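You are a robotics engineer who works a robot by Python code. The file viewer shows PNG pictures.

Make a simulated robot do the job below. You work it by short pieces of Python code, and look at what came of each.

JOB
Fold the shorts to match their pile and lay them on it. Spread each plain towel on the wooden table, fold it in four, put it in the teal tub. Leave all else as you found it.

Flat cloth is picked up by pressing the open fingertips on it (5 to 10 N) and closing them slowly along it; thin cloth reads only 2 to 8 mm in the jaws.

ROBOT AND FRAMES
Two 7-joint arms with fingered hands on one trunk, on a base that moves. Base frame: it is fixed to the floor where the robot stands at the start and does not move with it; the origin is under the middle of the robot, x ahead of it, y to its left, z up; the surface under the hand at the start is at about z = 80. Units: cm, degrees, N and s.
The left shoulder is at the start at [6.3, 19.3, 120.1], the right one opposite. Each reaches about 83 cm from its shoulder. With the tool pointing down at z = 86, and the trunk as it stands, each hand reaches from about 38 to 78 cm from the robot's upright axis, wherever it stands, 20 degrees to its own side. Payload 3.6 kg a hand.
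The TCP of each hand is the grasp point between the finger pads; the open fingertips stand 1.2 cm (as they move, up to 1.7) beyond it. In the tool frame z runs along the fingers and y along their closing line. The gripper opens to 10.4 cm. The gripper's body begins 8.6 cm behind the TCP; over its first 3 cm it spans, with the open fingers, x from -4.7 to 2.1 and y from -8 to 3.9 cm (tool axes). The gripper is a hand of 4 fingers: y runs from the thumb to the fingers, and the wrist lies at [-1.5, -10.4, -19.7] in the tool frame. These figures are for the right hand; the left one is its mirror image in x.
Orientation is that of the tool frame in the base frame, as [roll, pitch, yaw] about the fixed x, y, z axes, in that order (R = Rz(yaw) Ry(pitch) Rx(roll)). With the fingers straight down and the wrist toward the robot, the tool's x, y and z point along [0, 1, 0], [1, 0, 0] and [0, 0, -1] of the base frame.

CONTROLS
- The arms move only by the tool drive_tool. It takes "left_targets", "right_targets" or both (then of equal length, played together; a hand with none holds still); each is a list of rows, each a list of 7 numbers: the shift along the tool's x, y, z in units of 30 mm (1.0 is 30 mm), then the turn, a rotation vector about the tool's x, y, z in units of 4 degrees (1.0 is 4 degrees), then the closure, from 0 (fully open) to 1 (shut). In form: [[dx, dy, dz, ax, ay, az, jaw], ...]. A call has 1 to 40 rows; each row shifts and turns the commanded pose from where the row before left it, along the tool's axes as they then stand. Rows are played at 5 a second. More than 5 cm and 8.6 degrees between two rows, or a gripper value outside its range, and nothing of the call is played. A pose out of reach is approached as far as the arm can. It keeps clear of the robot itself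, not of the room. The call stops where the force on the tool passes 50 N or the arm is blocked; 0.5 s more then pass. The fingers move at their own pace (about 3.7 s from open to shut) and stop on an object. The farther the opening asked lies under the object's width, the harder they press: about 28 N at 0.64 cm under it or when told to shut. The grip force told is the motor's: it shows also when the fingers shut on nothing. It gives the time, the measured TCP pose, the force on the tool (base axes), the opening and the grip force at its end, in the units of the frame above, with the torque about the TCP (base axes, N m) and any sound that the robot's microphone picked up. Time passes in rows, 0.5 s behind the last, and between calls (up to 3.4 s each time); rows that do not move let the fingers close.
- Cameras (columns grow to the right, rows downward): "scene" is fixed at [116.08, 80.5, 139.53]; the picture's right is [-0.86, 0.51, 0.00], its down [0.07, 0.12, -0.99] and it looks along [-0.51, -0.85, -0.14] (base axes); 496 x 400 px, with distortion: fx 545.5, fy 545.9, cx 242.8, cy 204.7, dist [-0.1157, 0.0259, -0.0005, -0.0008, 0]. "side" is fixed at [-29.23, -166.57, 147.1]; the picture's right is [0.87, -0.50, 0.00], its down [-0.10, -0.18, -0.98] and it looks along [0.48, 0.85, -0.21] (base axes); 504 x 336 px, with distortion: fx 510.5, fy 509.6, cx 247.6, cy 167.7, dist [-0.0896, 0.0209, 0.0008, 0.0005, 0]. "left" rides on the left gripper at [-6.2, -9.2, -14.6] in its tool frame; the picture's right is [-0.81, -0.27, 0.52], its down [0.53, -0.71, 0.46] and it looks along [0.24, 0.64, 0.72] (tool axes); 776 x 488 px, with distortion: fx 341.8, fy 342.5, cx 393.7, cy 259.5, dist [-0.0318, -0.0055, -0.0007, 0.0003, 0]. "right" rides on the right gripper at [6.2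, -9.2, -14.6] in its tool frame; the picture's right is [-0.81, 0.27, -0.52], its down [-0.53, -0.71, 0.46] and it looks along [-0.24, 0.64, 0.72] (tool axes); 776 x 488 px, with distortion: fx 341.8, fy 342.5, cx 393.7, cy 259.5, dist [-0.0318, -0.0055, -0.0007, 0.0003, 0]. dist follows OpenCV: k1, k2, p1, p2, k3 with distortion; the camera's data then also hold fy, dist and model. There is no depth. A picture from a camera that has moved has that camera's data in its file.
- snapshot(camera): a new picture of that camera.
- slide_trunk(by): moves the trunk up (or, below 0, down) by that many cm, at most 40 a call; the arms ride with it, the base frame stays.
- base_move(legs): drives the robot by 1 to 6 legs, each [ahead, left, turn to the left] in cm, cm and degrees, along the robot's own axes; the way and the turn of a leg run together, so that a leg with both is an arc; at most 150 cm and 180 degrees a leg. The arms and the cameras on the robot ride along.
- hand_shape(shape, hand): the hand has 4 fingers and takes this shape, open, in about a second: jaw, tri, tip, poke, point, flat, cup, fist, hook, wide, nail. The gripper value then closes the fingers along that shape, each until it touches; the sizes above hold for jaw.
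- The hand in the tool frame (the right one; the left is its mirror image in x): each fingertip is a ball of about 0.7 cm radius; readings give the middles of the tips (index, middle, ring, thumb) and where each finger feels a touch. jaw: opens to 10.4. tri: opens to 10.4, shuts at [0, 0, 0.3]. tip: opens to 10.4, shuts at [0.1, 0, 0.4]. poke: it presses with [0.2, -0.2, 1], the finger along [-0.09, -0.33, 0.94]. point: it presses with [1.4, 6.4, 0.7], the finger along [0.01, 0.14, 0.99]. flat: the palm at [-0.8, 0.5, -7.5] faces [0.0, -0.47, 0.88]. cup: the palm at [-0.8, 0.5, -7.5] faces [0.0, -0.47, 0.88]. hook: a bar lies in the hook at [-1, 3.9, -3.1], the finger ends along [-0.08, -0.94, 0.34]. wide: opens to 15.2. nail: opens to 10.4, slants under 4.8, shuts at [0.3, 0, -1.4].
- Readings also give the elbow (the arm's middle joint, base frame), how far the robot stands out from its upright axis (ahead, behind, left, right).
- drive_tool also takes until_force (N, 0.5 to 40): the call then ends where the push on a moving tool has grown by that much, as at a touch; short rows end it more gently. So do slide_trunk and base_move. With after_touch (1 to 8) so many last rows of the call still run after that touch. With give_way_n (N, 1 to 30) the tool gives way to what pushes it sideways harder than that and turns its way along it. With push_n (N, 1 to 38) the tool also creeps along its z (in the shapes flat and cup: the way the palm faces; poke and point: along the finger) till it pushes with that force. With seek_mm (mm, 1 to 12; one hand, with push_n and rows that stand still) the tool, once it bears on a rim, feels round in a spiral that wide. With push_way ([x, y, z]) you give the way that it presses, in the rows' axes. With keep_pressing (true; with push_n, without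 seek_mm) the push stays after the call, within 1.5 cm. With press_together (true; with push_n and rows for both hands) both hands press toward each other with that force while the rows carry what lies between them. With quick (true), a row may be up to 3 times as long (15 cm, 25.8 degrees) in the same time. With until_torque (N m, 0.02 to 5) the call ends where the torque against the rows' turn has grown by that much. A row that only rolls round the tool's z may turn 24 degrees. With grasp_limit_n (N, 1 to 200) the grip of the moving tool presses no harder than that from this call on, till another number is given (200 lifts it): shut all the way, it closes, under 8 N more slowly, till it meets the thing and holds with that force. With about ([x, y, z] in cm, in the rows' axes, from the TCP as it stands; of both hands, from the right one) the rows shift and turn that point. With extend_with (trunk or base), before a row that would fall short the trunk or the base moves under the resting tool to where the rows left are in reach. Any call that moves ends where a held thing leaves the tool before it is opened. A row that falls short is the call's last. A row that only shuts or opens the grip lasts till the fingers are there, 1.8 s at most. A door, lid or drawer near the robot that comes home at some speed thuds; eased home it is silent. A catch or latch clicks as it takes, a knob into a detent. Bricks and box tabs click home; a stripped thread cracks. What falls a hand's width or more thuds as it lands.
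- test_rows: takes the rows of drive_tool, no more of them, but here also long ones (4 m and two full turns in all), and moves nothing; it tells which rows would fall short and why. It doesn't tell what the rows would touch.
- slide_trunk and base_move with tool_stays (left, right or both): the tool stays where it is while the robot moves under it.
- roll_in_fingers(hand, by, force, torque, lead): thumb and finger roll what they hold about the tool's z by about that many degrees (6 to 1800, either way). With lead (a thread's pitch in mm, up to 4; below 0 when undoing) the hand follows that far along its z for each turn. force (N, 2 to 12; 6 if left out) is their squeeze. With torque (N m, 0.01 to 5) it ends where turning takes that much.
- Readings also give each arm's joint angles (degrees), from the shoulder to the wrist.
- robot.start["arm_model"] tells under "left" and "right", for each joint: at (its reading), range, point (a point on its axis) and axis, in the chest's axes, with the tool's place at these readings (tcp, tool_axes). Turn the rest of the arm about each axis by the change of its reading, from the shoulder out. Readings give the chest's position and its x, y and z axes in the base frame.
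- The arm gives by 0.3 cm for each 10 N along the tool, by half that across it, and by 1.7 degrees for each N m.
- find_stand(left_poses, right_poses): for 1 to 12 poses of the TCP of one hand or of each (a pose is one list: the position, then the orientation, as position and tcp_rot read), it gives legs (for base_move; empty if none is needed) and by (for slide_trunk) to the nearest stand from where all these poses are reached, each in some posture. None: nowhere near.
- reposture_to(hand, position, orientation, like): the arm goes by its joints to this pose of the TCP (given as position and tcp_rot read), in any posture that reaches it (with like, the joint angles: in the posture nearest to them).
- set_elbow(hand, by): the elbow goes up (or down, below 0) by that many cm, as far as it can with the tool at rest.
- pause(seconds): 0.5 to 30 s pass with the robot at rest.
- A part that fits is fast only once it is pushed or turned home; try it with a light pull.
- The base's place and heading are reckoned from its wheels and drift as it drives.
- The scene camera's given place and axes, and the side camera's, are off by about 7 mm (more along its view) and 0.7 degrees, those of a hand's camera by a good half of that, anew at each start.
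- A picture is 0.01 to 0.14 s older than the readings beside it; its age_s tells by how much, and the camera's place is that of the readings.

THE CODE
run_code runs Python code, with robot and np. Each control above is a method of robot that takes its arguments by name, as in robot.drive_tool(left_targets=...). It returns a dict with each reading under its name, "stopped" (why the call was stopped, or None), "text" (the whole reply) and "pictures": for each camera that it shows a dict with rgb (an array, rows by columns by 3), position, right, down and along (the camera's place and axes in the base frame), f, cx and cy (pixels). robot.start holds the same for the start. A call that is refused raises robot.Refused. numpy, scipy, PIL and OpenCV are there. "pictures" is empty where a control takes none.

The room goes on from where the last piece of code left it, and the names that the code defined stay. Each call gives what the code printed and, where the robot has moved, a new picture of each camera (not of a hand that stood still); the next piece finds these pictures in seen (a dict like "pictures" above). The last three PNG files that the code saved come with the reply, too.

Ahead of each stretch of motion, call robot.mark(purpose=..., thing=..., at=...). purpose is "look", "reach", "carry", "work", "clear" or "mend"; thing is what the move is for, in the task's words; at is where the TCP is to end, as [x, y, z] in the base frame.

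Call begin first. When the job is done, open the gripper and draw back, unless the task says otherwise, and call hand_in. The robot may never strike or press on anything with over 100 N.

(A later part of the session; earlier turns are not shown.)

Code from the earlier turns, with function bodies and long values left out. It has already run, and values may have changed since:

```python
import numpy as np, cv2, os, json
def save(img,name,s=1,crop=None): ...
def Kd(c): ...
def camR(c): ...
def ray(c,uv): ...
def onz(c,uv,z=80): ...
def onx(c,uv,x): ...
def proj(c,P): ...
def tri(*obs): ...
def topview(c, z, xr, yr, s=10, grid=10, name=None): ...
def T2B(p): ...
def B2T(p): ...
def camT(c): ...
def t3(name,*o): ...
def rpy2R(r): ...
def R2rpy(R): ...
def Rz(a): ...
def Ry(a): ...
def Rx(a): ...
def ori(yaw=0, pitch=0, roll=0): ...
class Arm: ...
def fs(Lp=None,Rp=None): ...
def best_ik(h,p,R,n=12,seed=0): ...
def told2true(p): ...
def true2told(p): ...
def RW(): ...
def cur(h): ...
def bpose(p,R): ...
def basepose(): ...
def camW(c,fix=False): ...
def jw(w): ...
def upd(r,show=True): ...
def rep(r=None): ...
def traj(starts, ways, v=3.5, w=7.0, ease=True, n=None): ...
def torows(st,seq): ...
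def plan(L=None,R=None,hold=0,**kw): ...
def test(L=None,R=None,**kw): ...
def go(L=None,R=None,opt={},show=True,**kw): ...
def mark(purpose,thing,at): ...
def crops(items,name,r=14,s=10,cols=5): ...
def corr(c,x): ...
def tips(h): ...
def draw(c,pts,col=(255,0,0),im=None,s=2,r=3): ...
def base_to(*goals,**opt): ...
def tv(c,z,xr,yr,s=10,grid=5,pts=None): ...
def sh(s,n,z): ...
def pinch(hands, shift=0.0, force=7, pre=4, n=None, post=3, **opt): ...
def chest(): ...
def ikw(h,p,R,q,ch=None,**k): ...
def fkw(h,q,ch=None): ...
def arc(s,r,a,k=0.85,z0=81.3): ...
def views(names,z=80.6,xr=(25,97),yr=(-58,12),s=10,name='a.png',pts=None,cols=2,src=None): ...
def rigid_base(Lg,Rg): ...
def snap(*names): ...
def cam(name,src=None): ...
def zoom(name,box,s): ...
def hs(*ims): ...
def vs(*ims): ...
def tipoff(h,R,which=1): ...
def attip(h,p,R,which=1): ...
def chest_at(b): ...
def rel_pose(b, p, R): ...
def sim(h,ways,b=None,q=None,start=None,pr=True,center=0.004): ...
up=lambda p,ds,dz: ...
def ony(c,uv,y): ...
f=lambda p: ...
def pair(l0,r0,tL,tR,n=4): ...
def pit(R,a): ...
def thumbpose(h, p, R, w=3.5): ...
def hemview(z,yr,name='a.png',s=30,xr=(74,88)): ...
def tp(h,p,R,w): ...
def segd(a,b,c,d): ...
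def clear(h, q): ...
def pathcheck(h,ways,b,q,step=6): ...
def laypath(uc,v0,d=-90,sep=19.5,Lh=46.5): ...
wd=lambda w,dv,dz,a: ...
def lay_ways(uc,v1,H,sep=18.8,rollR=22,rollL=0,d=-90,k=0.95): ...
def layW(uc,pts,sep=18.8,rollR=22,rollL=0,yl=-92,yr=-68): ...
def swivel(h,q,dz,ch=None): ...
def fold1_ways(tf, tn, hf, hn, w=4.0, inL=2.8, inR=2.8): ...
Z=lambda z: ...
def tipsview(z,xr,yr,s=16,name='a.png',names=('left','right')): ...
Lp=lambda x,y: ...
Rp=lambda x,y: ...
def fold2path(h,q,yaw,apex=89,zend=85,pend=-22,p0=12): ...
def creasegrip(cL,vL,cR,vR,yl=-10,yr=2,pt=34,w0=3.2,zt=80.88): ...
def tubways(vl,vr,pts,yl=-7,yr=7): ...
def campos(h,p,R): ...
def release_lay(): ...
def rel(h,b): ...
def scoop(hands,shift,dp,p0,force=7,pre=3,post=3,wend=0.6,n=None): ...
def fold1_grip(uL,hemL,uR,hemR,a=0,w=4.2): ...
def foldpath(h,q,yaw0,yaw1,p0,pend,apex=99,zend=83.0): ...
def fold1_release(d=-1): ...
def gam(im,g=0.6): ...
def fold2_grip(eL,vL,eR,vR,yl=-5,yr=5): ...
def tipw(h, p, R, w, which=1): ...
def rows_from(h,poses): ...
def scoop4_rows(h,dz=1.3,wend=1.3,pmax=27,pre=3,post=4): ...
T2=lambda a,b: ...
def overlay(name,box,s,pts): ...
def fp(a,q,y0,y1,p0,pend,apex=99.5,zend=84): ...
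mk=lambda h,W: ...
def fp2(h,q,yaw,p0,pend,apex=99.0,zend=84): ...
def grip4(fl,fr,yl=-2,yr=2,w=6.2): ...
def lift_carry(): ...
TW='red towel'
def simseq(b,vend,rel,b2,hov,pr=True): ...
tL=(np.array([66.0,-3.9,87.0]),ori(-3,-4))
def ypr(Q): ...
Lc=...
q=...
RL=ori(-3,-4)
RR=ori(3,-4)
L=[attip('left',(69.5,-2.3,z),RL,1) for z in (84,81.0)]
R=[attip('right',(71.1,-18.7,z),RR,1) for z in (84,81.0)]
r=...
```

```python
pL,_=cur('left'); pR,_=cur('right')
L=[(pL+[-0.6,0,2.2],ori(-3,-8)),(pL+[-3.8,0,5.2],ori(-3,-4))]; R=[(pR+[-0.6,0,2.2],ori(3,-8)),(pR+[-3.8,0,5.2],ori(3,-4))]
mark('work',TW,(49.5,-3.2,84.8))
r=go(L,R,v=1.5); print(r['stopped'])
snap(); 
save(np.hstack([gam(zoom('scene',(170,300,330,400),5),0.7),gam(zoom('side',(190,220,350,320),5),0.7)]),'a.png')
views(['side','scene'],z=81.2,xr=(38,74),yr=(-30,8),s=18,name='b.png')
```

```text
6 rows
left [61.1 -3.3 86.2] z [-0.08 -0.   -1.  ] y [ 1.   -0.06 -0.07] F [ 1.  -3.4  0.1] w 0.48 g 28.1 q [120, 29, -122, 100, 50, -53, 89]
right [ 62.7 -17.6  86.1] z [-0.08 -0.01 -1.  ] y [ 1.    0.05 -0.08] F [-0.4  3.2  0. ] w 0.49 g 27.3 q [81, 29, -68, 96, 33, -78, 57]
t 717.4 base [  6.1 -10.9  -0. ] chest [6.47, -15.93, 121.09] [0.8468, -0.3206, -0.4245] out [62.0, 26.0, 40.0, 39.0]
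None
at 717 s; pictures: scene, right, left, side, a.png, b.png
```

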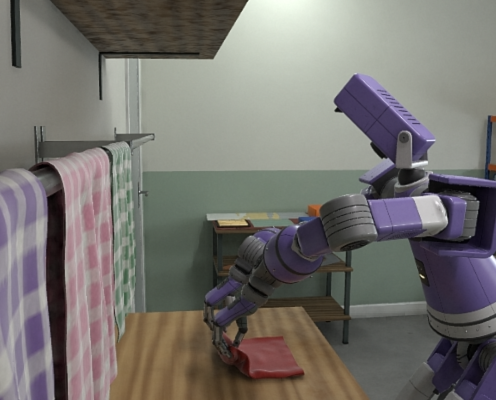

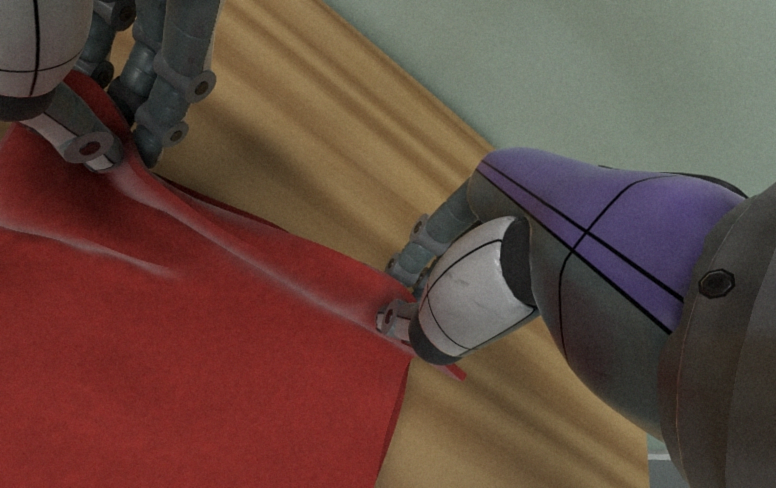

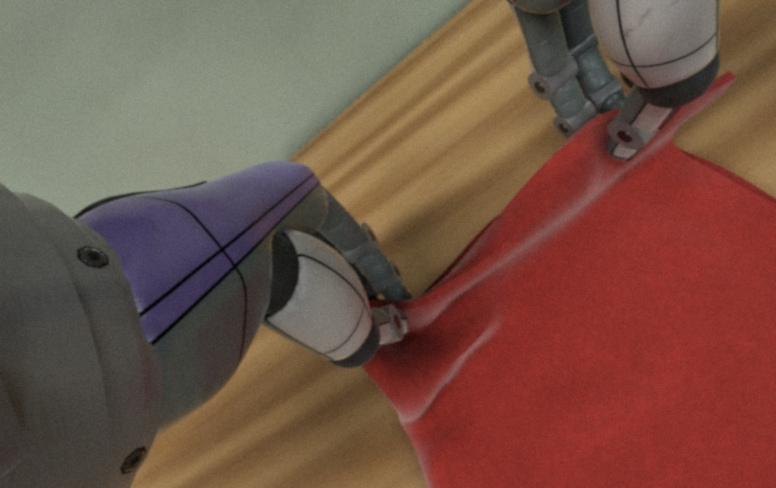

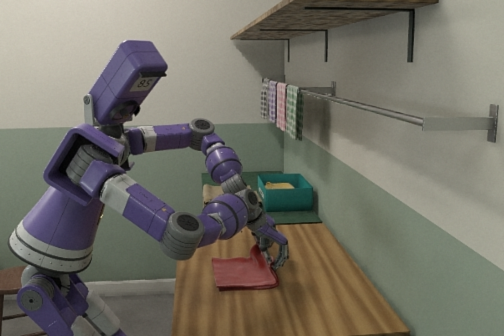

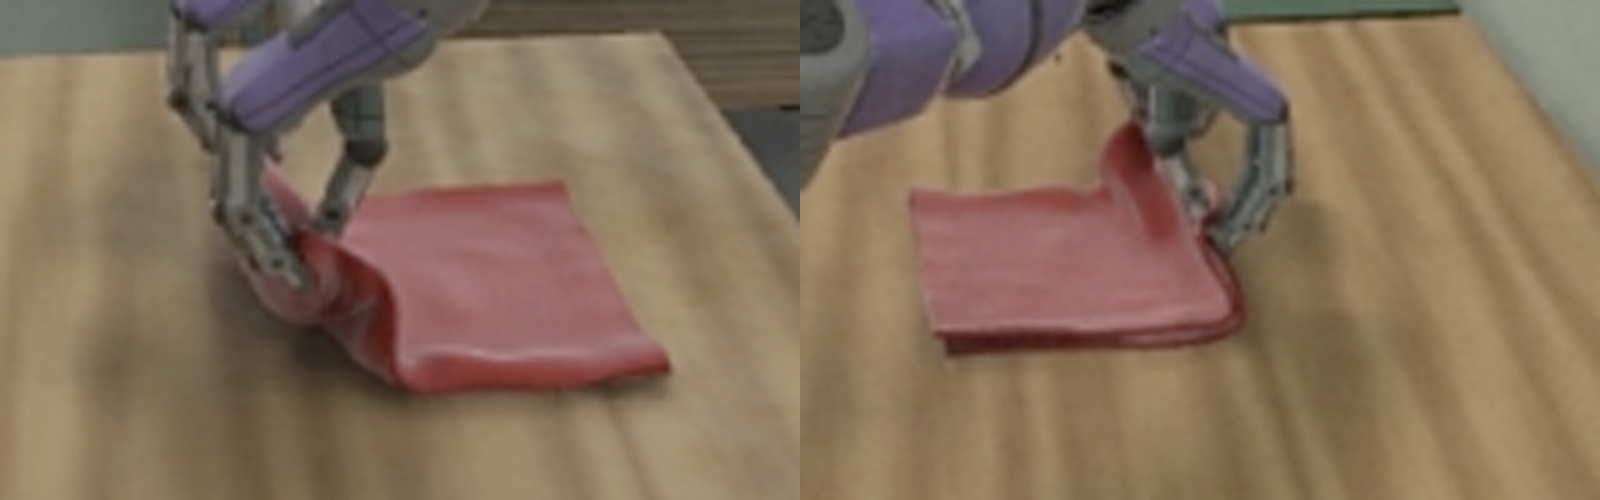

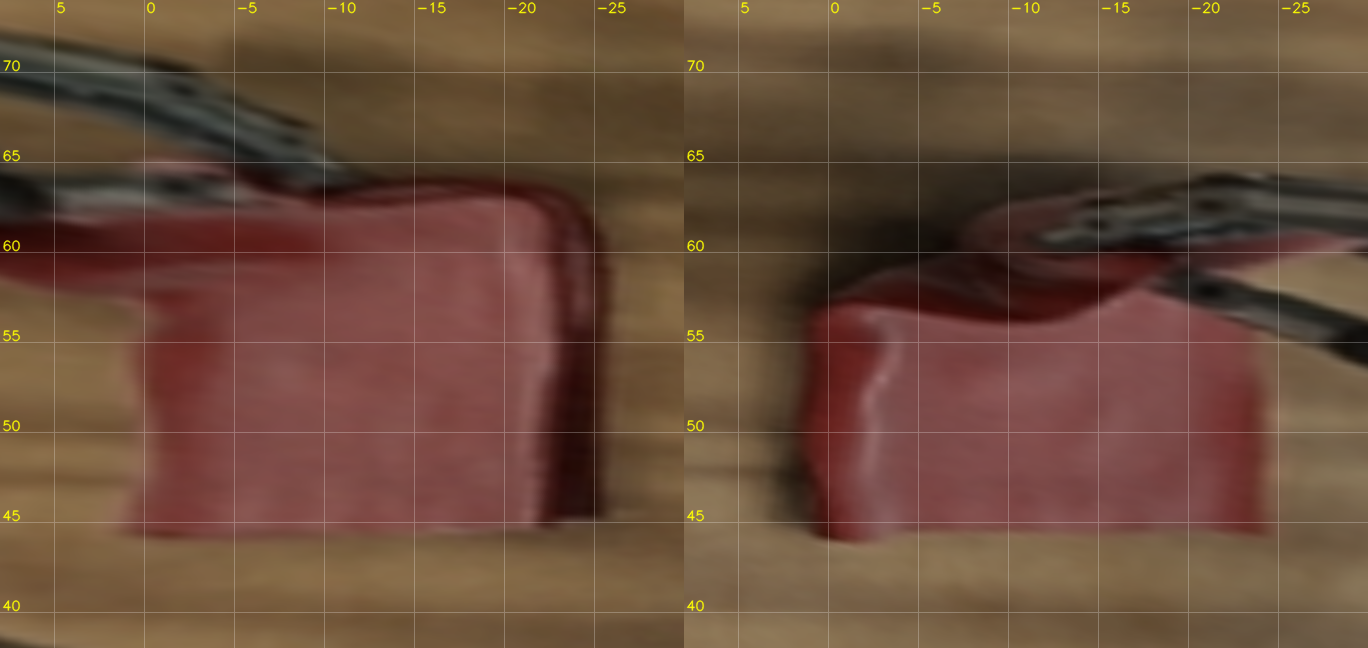

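```python
save(np.vstack([np.hstack([gam(zoom('left',(330,220,530,400),4),0.6),gam(zoom('left',(540,40,740,220),4),0.6)]),np.hstack([gam(zoom('right',(20,40,220,220),4),0.6),gam(zoom('right',(300,220,500,400),4),0.6)])]),'a.png')
print(tips('left').round(1),tips('right').round(1))
print(T2((734,75),(465,377)),T2((500,215),(288,232)))
```

```text
[[62.2 -3.9 85.8]
 [62.1 -2.3 85.7]
 [61.8 -0.5 86.1]
 [60.9 -3.2 86.2]] [[ 63.7 -16.9  85.6]
 [ 63.7 -18.7  85.6]
 [ 63.3 -20.4  86.1]
 [ 62.2 -17.4  86.1]]
(array([ 61.4, -21.6,  87.7]), [0.02, 0.02]) (array([ 62.7, -10.8,  87.3]), [0.03, 0.03])
at 717 s; pictures: a.png
```

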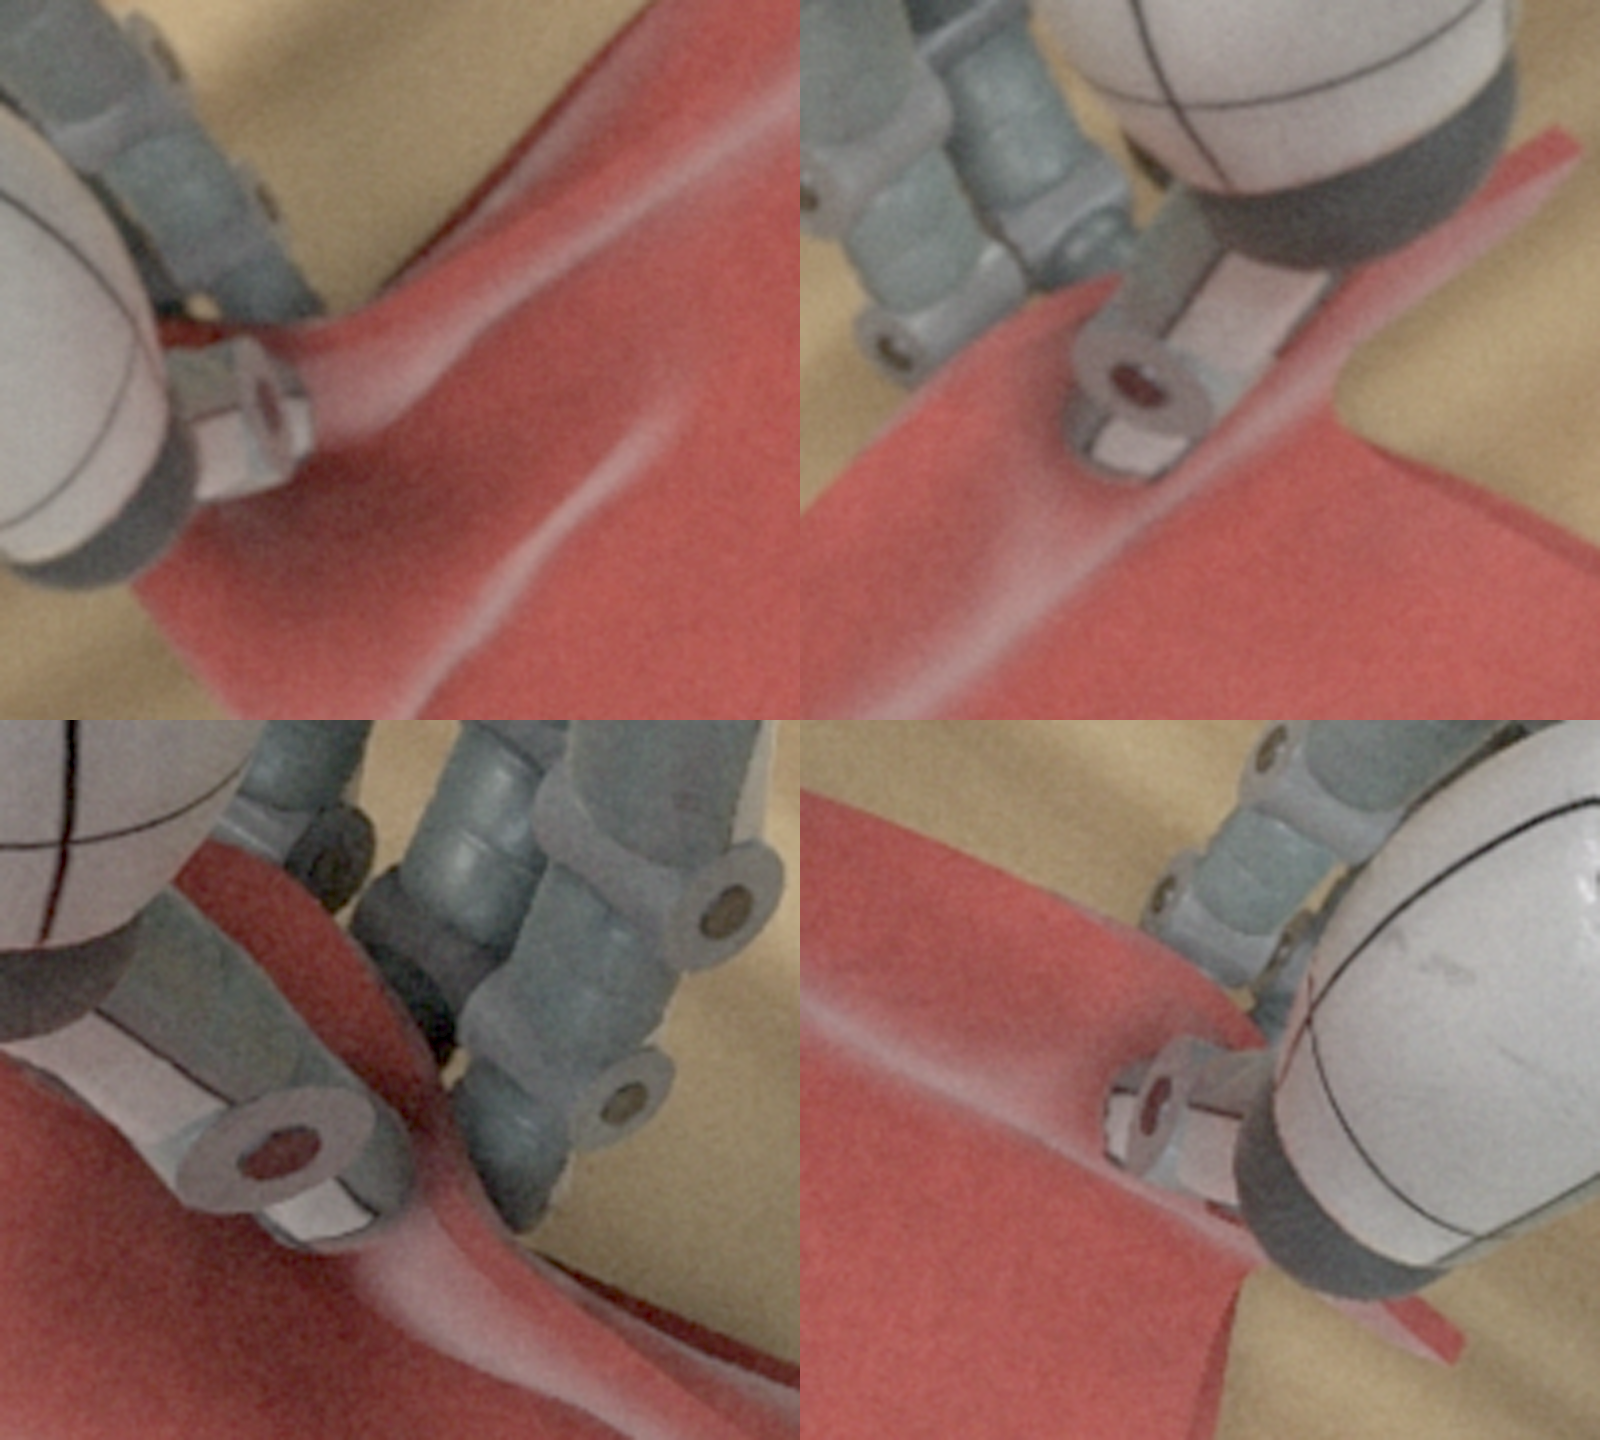

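```python
vl,vr=-3.5,-17.6
L=[((57.3,vl,88.3),ori(-3,5)),((54.1,vl,88.5),ori(-3,11)),((49.3,vl,84.8),ori(-3,22))]
R=[((58.0,vr,88.3),ori(3,5)),((54.5,vr,88.5),ori(3,11)),((49.5,vr,84.8),ori(3,22))]
r=test(L,R,v=1.7)
if 'every row' in r['text']:
    r=go(L,R,v=1.7); print(r['stopped'])
    snap(); 
    save(np.hstack([gam(zoom('scene',(190,300,350,400),5),0.7),gam(zoom('side',(170,220,330,320),5),0.7)]),'a.png')
    views(['side','scene','left','right'],z=81.6,xr=(38,66),yr=(-30,8),s=18,name='b.png',pts=np.vstack([tips('left'),tips('right')]))
```

```text
11 rows: every row is in reach
left fingertips at the last pose, as now bent (base frame): [[46.0, -23.3, 84.7], [46.6, -21.8, 84.7], [46.8, -20.1, 84.9], [45.0, -22.2, 84.6]]
right fingertips at the last pose, as now bent (base frame): [[41.7, -35.6, 84.8], [41.0, -37.3, 84.8], [39.8, -38.7, 84.9], [40.0, -35.6, 84.6]]
11 rows
left [49.3 -3.4 84.8] z [ 0.37 -0.01 -0.93] y [ 0.93 -0.05  0.37] F [ 0.4 -0.9  0.3] w 0.27 g 28.3 q [101, 35, -126, 131, -6, -91, 116]
right [ 49.6 -17.7  84.9] z [ 0.38  0.02 -0.93] y [0.92 0.05 0.38] F [0.5 1.  0.5] w 0.42 g 28.2 q [60, 41, -81, 130, -18, -84, 82]
t 720.0 base [  6.1 -10.9  -0. ] chest [6.5, -15.94, 120.97] [0.8459, -0.3202, -0.4265] out [47.0, 26.0, 43.0, 44.0]
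None
at 720 s; pictures: scene, right, left, side, a.png, b.png
```

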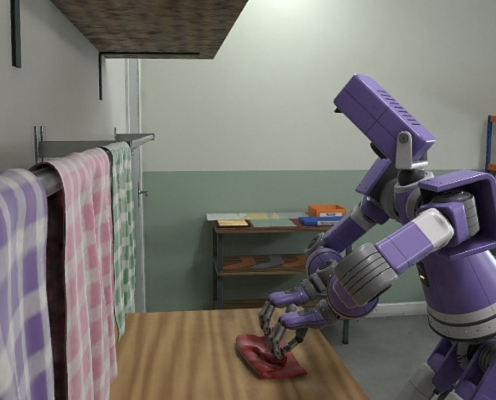

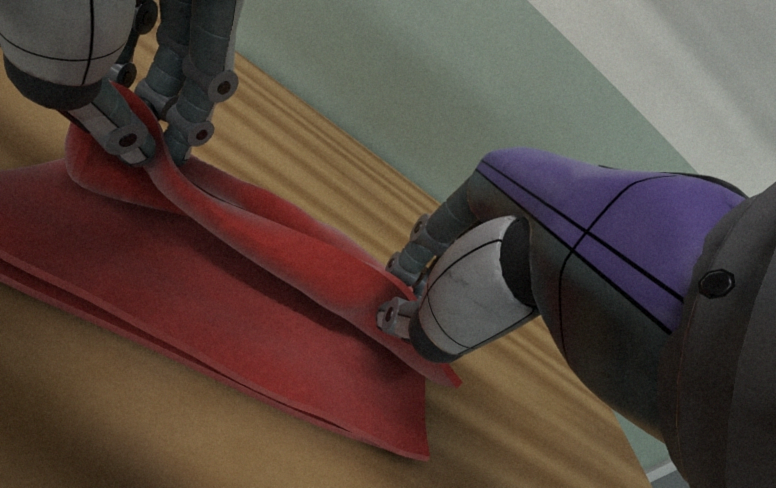

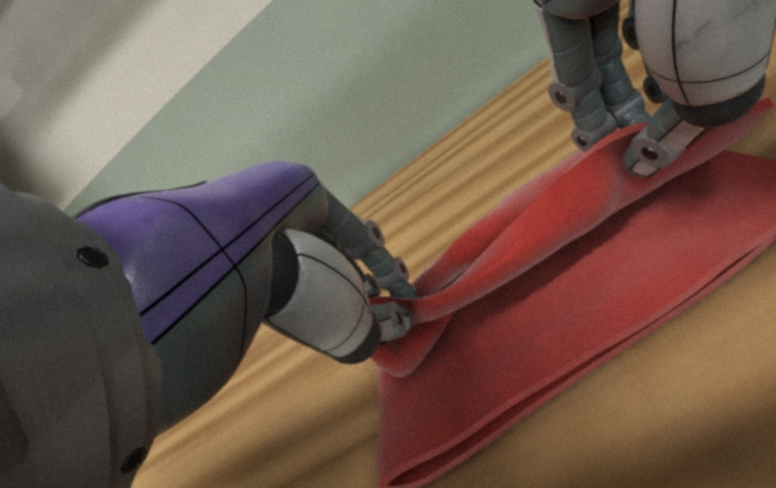

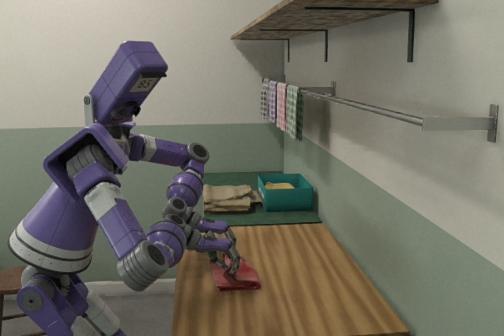

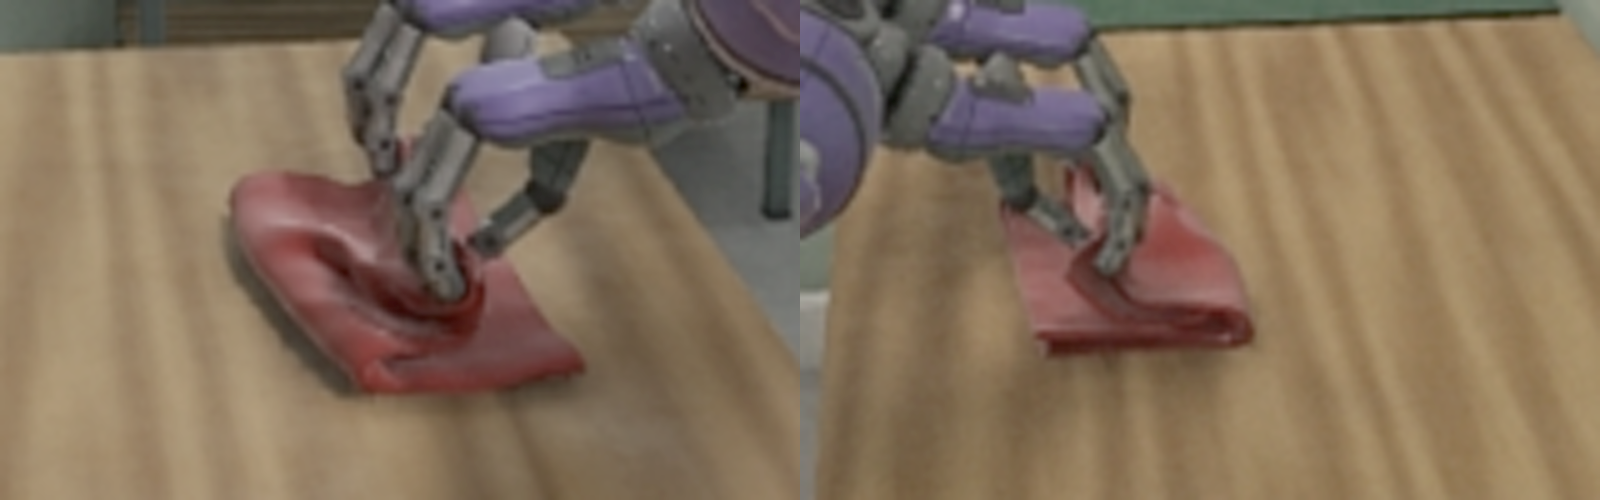

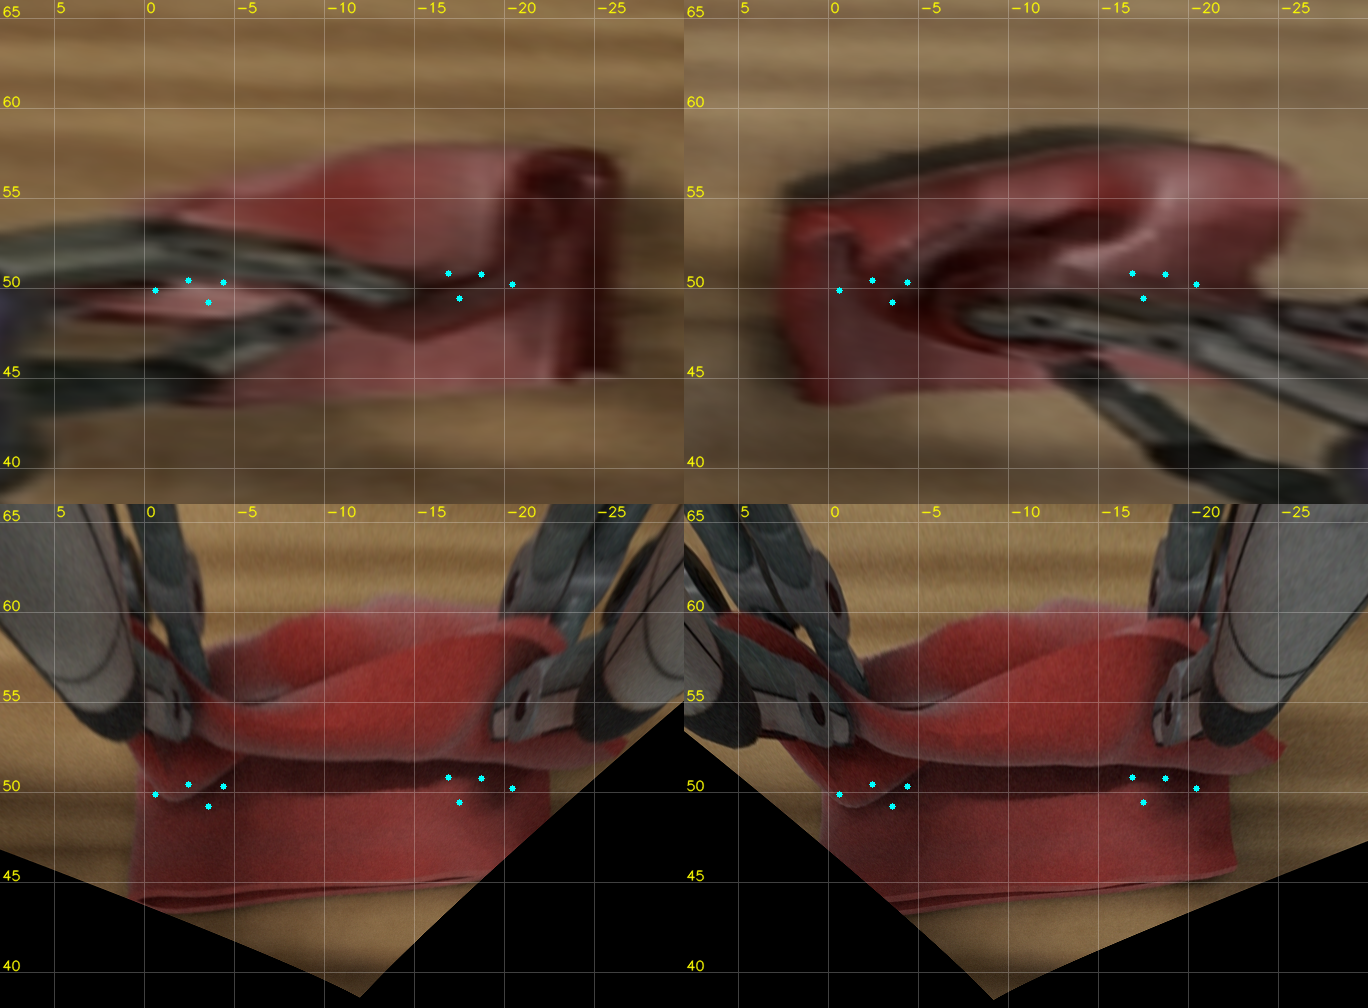

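```python
pL,_=cur('left'); pR,_=cur('right')
L0=[(pL+[-0.5,0.1,-0.1],ori(-3,23))]; R0_=[(pR+[-1.5,0.1,-0.2],ori(3,24))]
r=go(L0,R0_,n=3,ease=False,show=False); print(r['stopped'])
pL=np.array(L0[0][0]); pR=np.array(R0_[0][0])
st=[(-1,0.2,16,2.4),(-2.2,0.7,8,4.8),(-3,1.0,2,6.2)]
L=[(pL+[du,0,dz],ori(-3,p),jw(w)) for du,dz,p,w in st]; R=[(pR+[du,0,dz],ori(3,p),jw(w)) for du,dz,p,w in st]
r=test(L,R,n=11,ease=False)
if 'every row' in r['text']:
    mark('clear',TW,L[-1][0])
    r=go(L,R,n=11,ease=False); print(r['stopped'])
    snap(); 
    save(np.hstack([gam(zoom('scene',(190,300,350,400),5),0.7),gam(zoom('side',(170,220,330,320),5),0.7)]),'a.png')
    views(['side','scene','left','right'],z=82,xr=(38,66),yr=(-30,8),s=18,name='b.png',pts=np.vstack([tips('left'),tips('right')]))
```

```text
None
11 rows: every row is in reach
left fingertips at the last pose, as now bent (base frame): [[42.5, -22.4, 85.3], [43.2, -20.6, 85.2], [43.4, -18.7, 85.6], [41.7, -21.1, 85.7]]
right fingertips at the last pose, as now bent (base frame): [[37.5, -33.9, 85.2], [36.8, -35.5, 85.3], [35.7, -37.0, 85.6], [36.0, -33.9, 85.6]]
11 rows
left [45.8 -3.4 85.7] z [ 0.04 -0.   -1.  ] y [ 1.   -0.06  0.04] F [0.3 0.1 0.1] w 6.22 g 0.0 q [106, 39, -117, 135, 21, -83, 108]
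right [ 45.1 -17.6  85.7] z [ 0.03  0.   -1.  ] y [1.   0.05 0.03] F [0.2 0.2 0.4] w 6.15 g 0.0 q [64, 39, -73, 135, 11, -95, 76]
t 723.7 base [  6.1 -10.9  -0. ] chest [6.47, -15.93, 121.06] [0.8466, -0.3205, -0.425] out [46.0, 26.0, 44.0, 44.0]
None
at 724 s; pictures: scene, right, left, side, a.png, b.png
```

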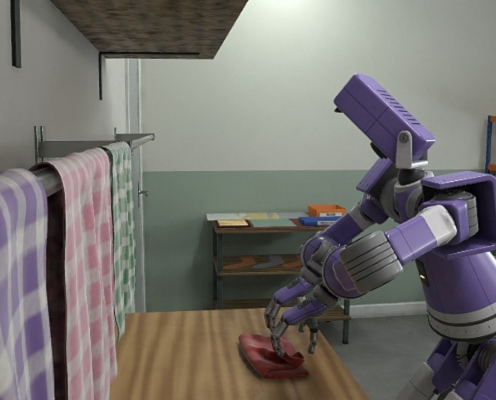

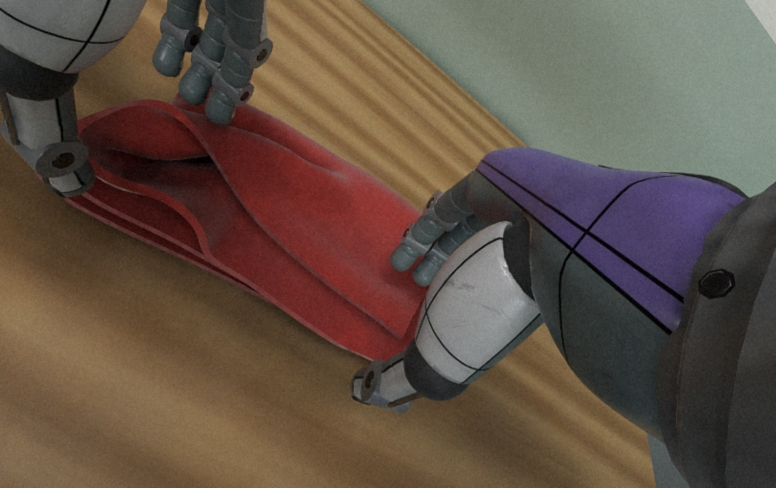

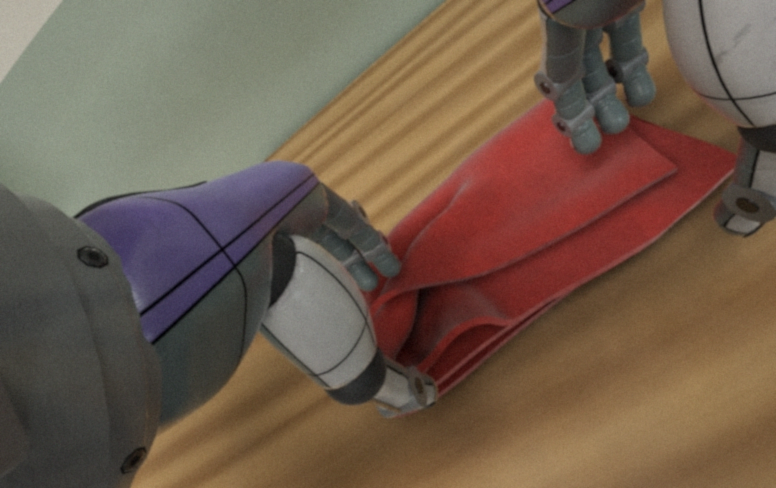

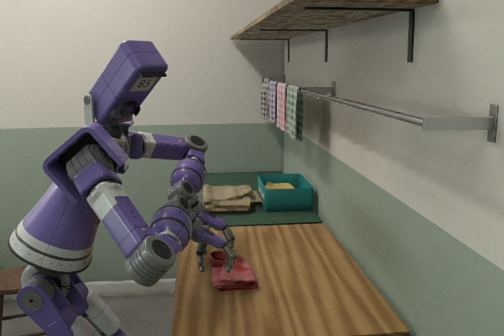

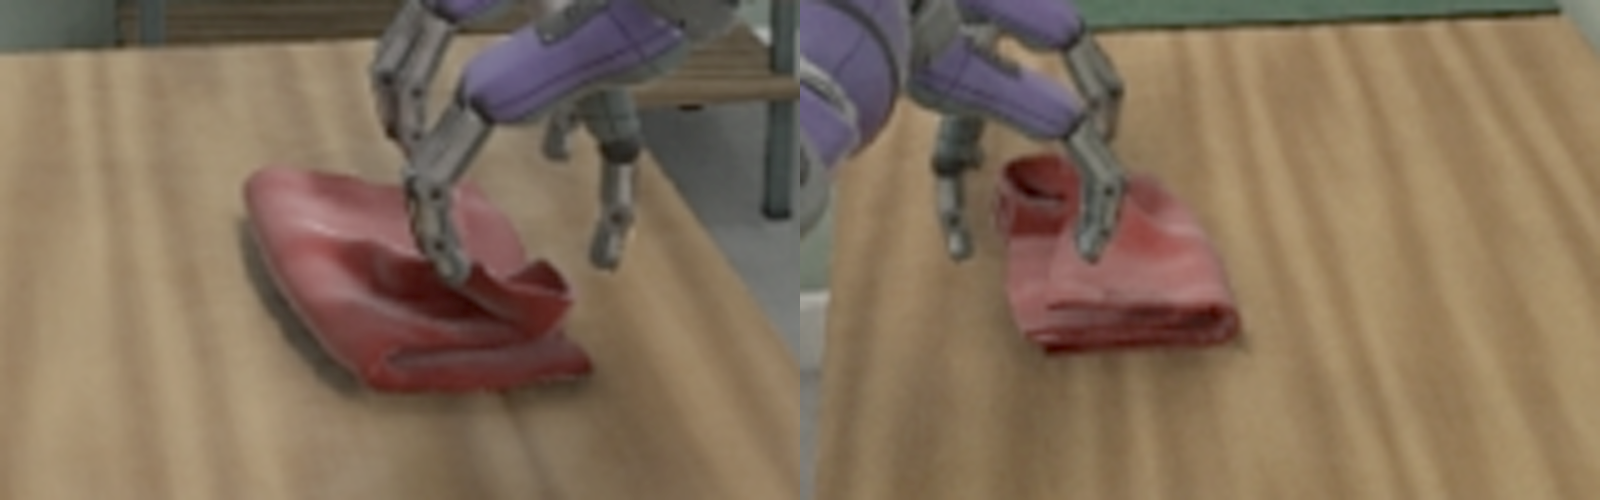

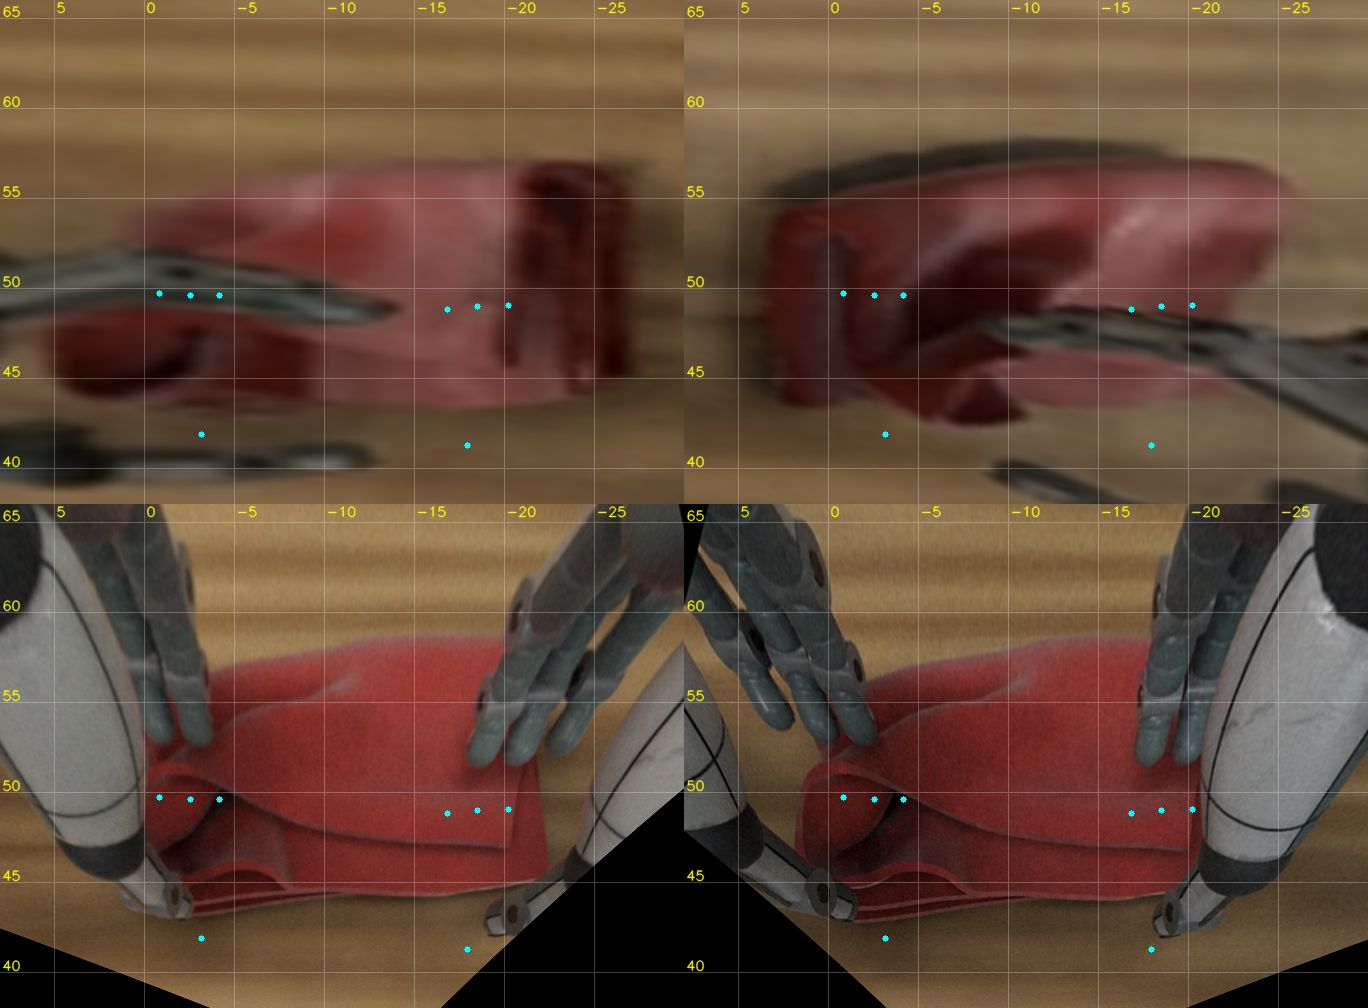

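```python
save(np.hstack([gam(zoom('right',(40,70,300,310),3),0.55),gam(zoom('left',(340,200,600,440),3),0.55)]),'a.png')
def epi(pxR,zs=np.arange(81,87,1.0)):
    return [onz(cam('right'),pxR,z) for z in zs]
# match points along the top layer's edge by epipolar geometry
edgeL=np.array([(378,305),(388,296),(402,290),(420,287),(445,282),(480,273),(520,257),(560,237),(620,205),(677,168)],float)
edgeR=np.array([(80,130),(100,117),(135,103),(160,105),(185,120),(203,143),(218,168),(240,203),(270,238),(320,278),(403,338)],float)
def dens(P,n=20): return np.vstack([np.linspace(P[i],P[i+1],n) for i in range(len(P)-1)])
dR=dens(edgeR)
for a in edgeL:
    c=[(T2(tuple(a),tuple(b)),b) for b in dR]; c.sort(key=lambda x:x[0][1][0]); print(a,c[0][0],c[0][1].round())
print(tri((cam('scene'),(297.5,352)),(cam('right'),(170,203))),tri((cam('scene'),(304,359)),(cam('right'),(85,160))))
print(tips('left').round(1))
```

```text
[378. 305.] (array([49.3, -1.9, 84.2]), [0.0, 0.0]) [176. 114.]
[388. 296.] (array([ 30.5, -11.4, 106.6]), [0.0, 0.0]) [324. 281.]
[402. 290.] (array([ 30.1, -11.2, 107.2]), [0.0, 0.0]) [329. 284.]
[420. 287.] (array([ 28.2, -11.3, 109.9]), [0.01, 0.01]) [317. 276.]
[445. 282.] (array([41.2, -7.8, 93.1]), [0.0, 0.0]) [178. 116.]
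[480. 273.] (array([39.6, -8.7, 94.8]), [0.0, 0.0]) [171. 111.]
[520. 257.] (array([38.9, -9.4, 95.6]), [0.0, 0.0]) [177. 115.]
[560. 237.] (array([ 52.4, -15.1,  74.3]), [0.0, 0.0]) [329. 284.]
[620. 205.] (array([ 47.4, -17. ,  81.5]), [0.01, 0.01]) [364. 310.]
[677. 168.] (array([ 46.7, -19.9,  82.5]), [0.05, 0.05]) [403. 338.]
(array([44.4, -5.5, 84.3]), [0.04, 0.04]) (array([43.8, -1.6, 84.1]), [0.14, 0.14])
[[49.6 -4.2 85.5]
 [49.6 -2.6 85.5]
 [49.7 -0.8 85.9]
 [41.9 -3.2 85.3]]
at 724 s; pictures: a.png
```

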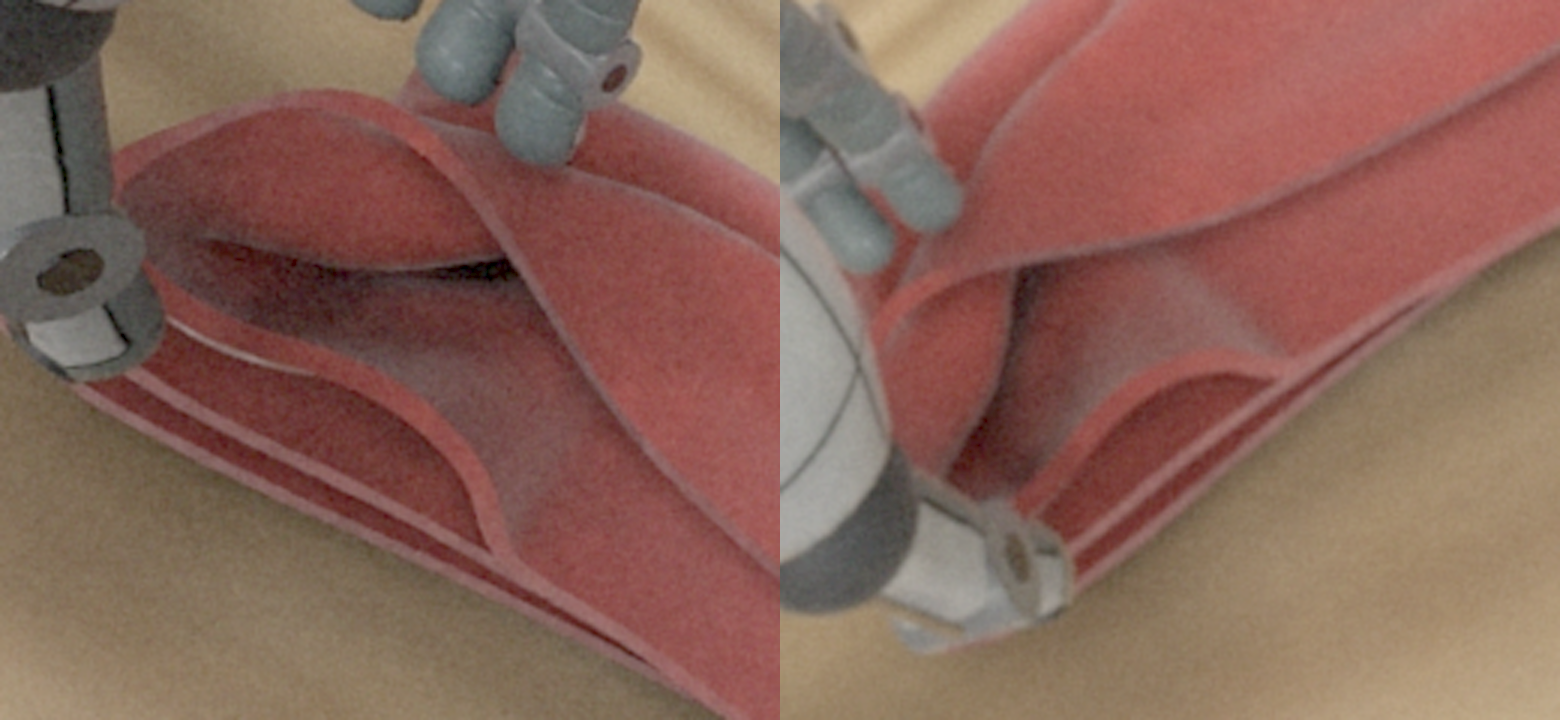

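```python
RL=ori(-3,-3)
L=[tipw('left',(50.2,-2.5,84.3),ori(-3,0),6.0),tipw('left',(48.2,-2.4,83.6),RL,4.6),tipw('left',(45.4,-2.2,83.25),RL,3.0)]
r=test(L,None,n=10,ease=False); sim('left',L)
if 'every row' in r['text']:
    mark('work',TW,L[-1][0])
    r=go(L,None,n=10,ease=False); print(r['stopped'],tips('left').round(1))
    snap(); 
    save(np.hstack([gam(zoom('scene',(190,300,350,400),5),0.7),gam(zoom('side',(170,220,330,320),5),0.7)]),'a.png')
```

```text
10 rows: every row is in reach
left fingertips at the last pose, as now bent (base frame): [[42.7, -22.0, 83.1], [43.4, -20.5, 83.1], [44.1, -18.9, 83.5], [35.9, -18.4, 83.6]]
  left [46. -3. 85.] q [105, 39, -116, 132, 24, -80, 106] err 0.0 elbow [ 38.  26. 115.]
  left [45. -3. 84.] q [105, 39, -116, 132, 27, -79, 105] err 0.0 elbow [ 38.  26. 114.]
  left [43. -3. 84.] q [103, 39, -116, 135, 24, -82, 107] err 0.0 elbow [ 38.  26. 113.]
10 rows
left [43.1 -3.1 83.7] z [-0.06  0.   -1.  ] y [ 1.   -0.05 -0.06] F [0.3 0.  0.3] w 2.99 g 0.1 q [104, 39, -118, 135, 24, -82, 108]
right [ 45.1 -17.6  85.6] z [ 0.03  0.   -1.  ] y [1.   0.05 0.03] F [0.2 0.2 0.3] w 6.21 g 0.1 q [64, 39, -73, 135, 11, -95, 76]
t 726.1 base [  6.1 -10.9  -0. ] chest [6.47, -15.93, 121.09] [0.8468, -0.3205, -0.4245] out [46.0, 26.0, 44.0, 44.0]
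None [[45.  -3.8 83.3]
 [45.3 -2.1 83.2]
 [45.4 -0.5 83.6]
 [41.3 -3.2 83.6]]
at 726 s; pictures: scene, left, side, a.png
```

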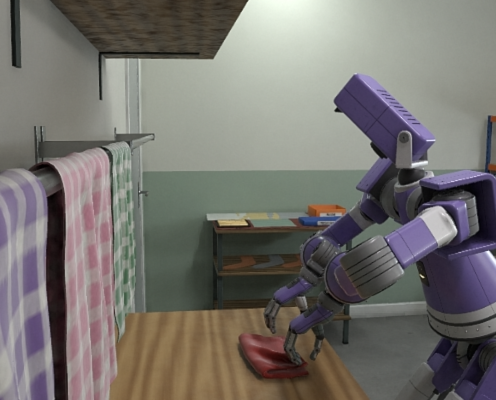

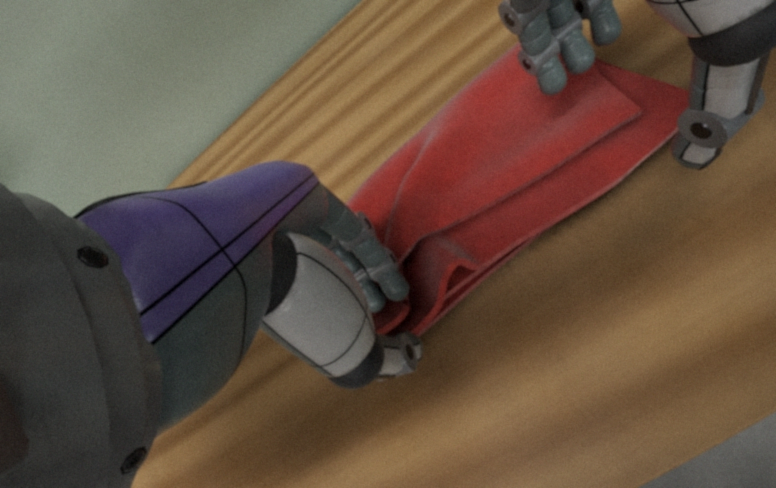

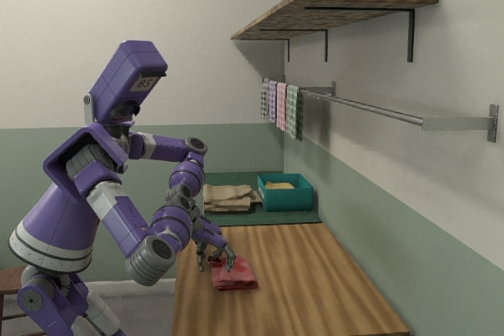

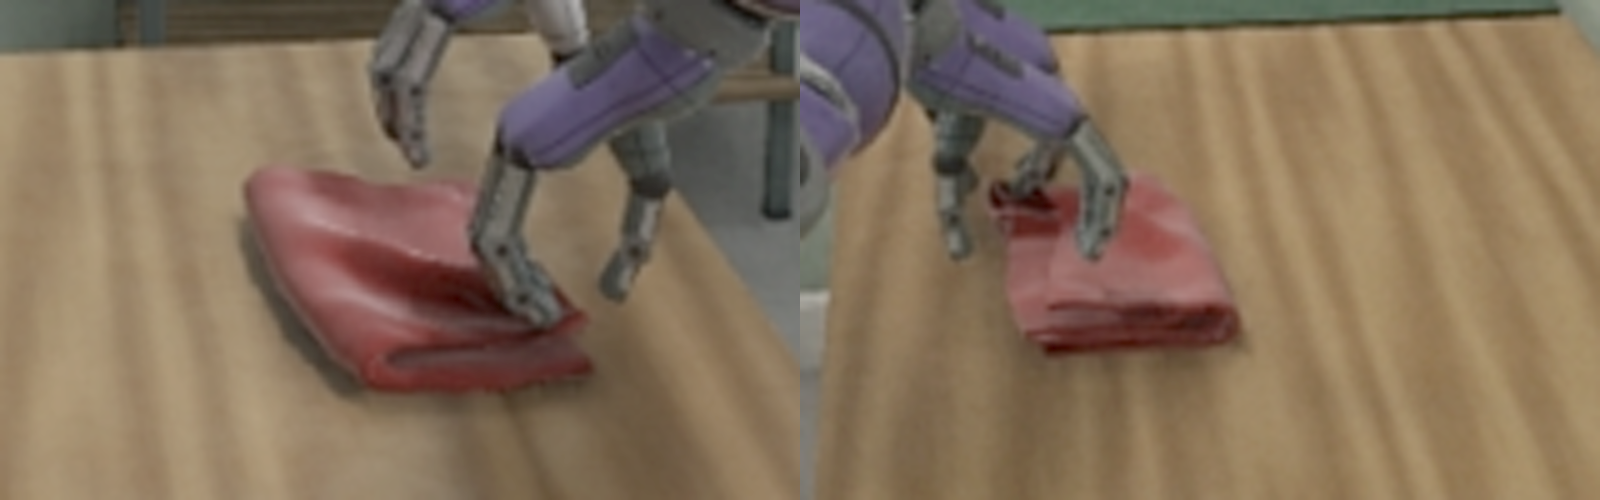

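```python
save(np.hstack([gam(zoom('right',(20,70,280,310),3),0.55),gam(zoom('left',(320,170,580,410),3),0.55)]),'a.png')
views(['left','right'],z=82.5,xr=(38,62),yr=(-28,6),s=22,name='b.png',pts=np.vstack([tips('left'),tips('right')]))
```

```text
at 726 s; pictures: a.png, b.png
```

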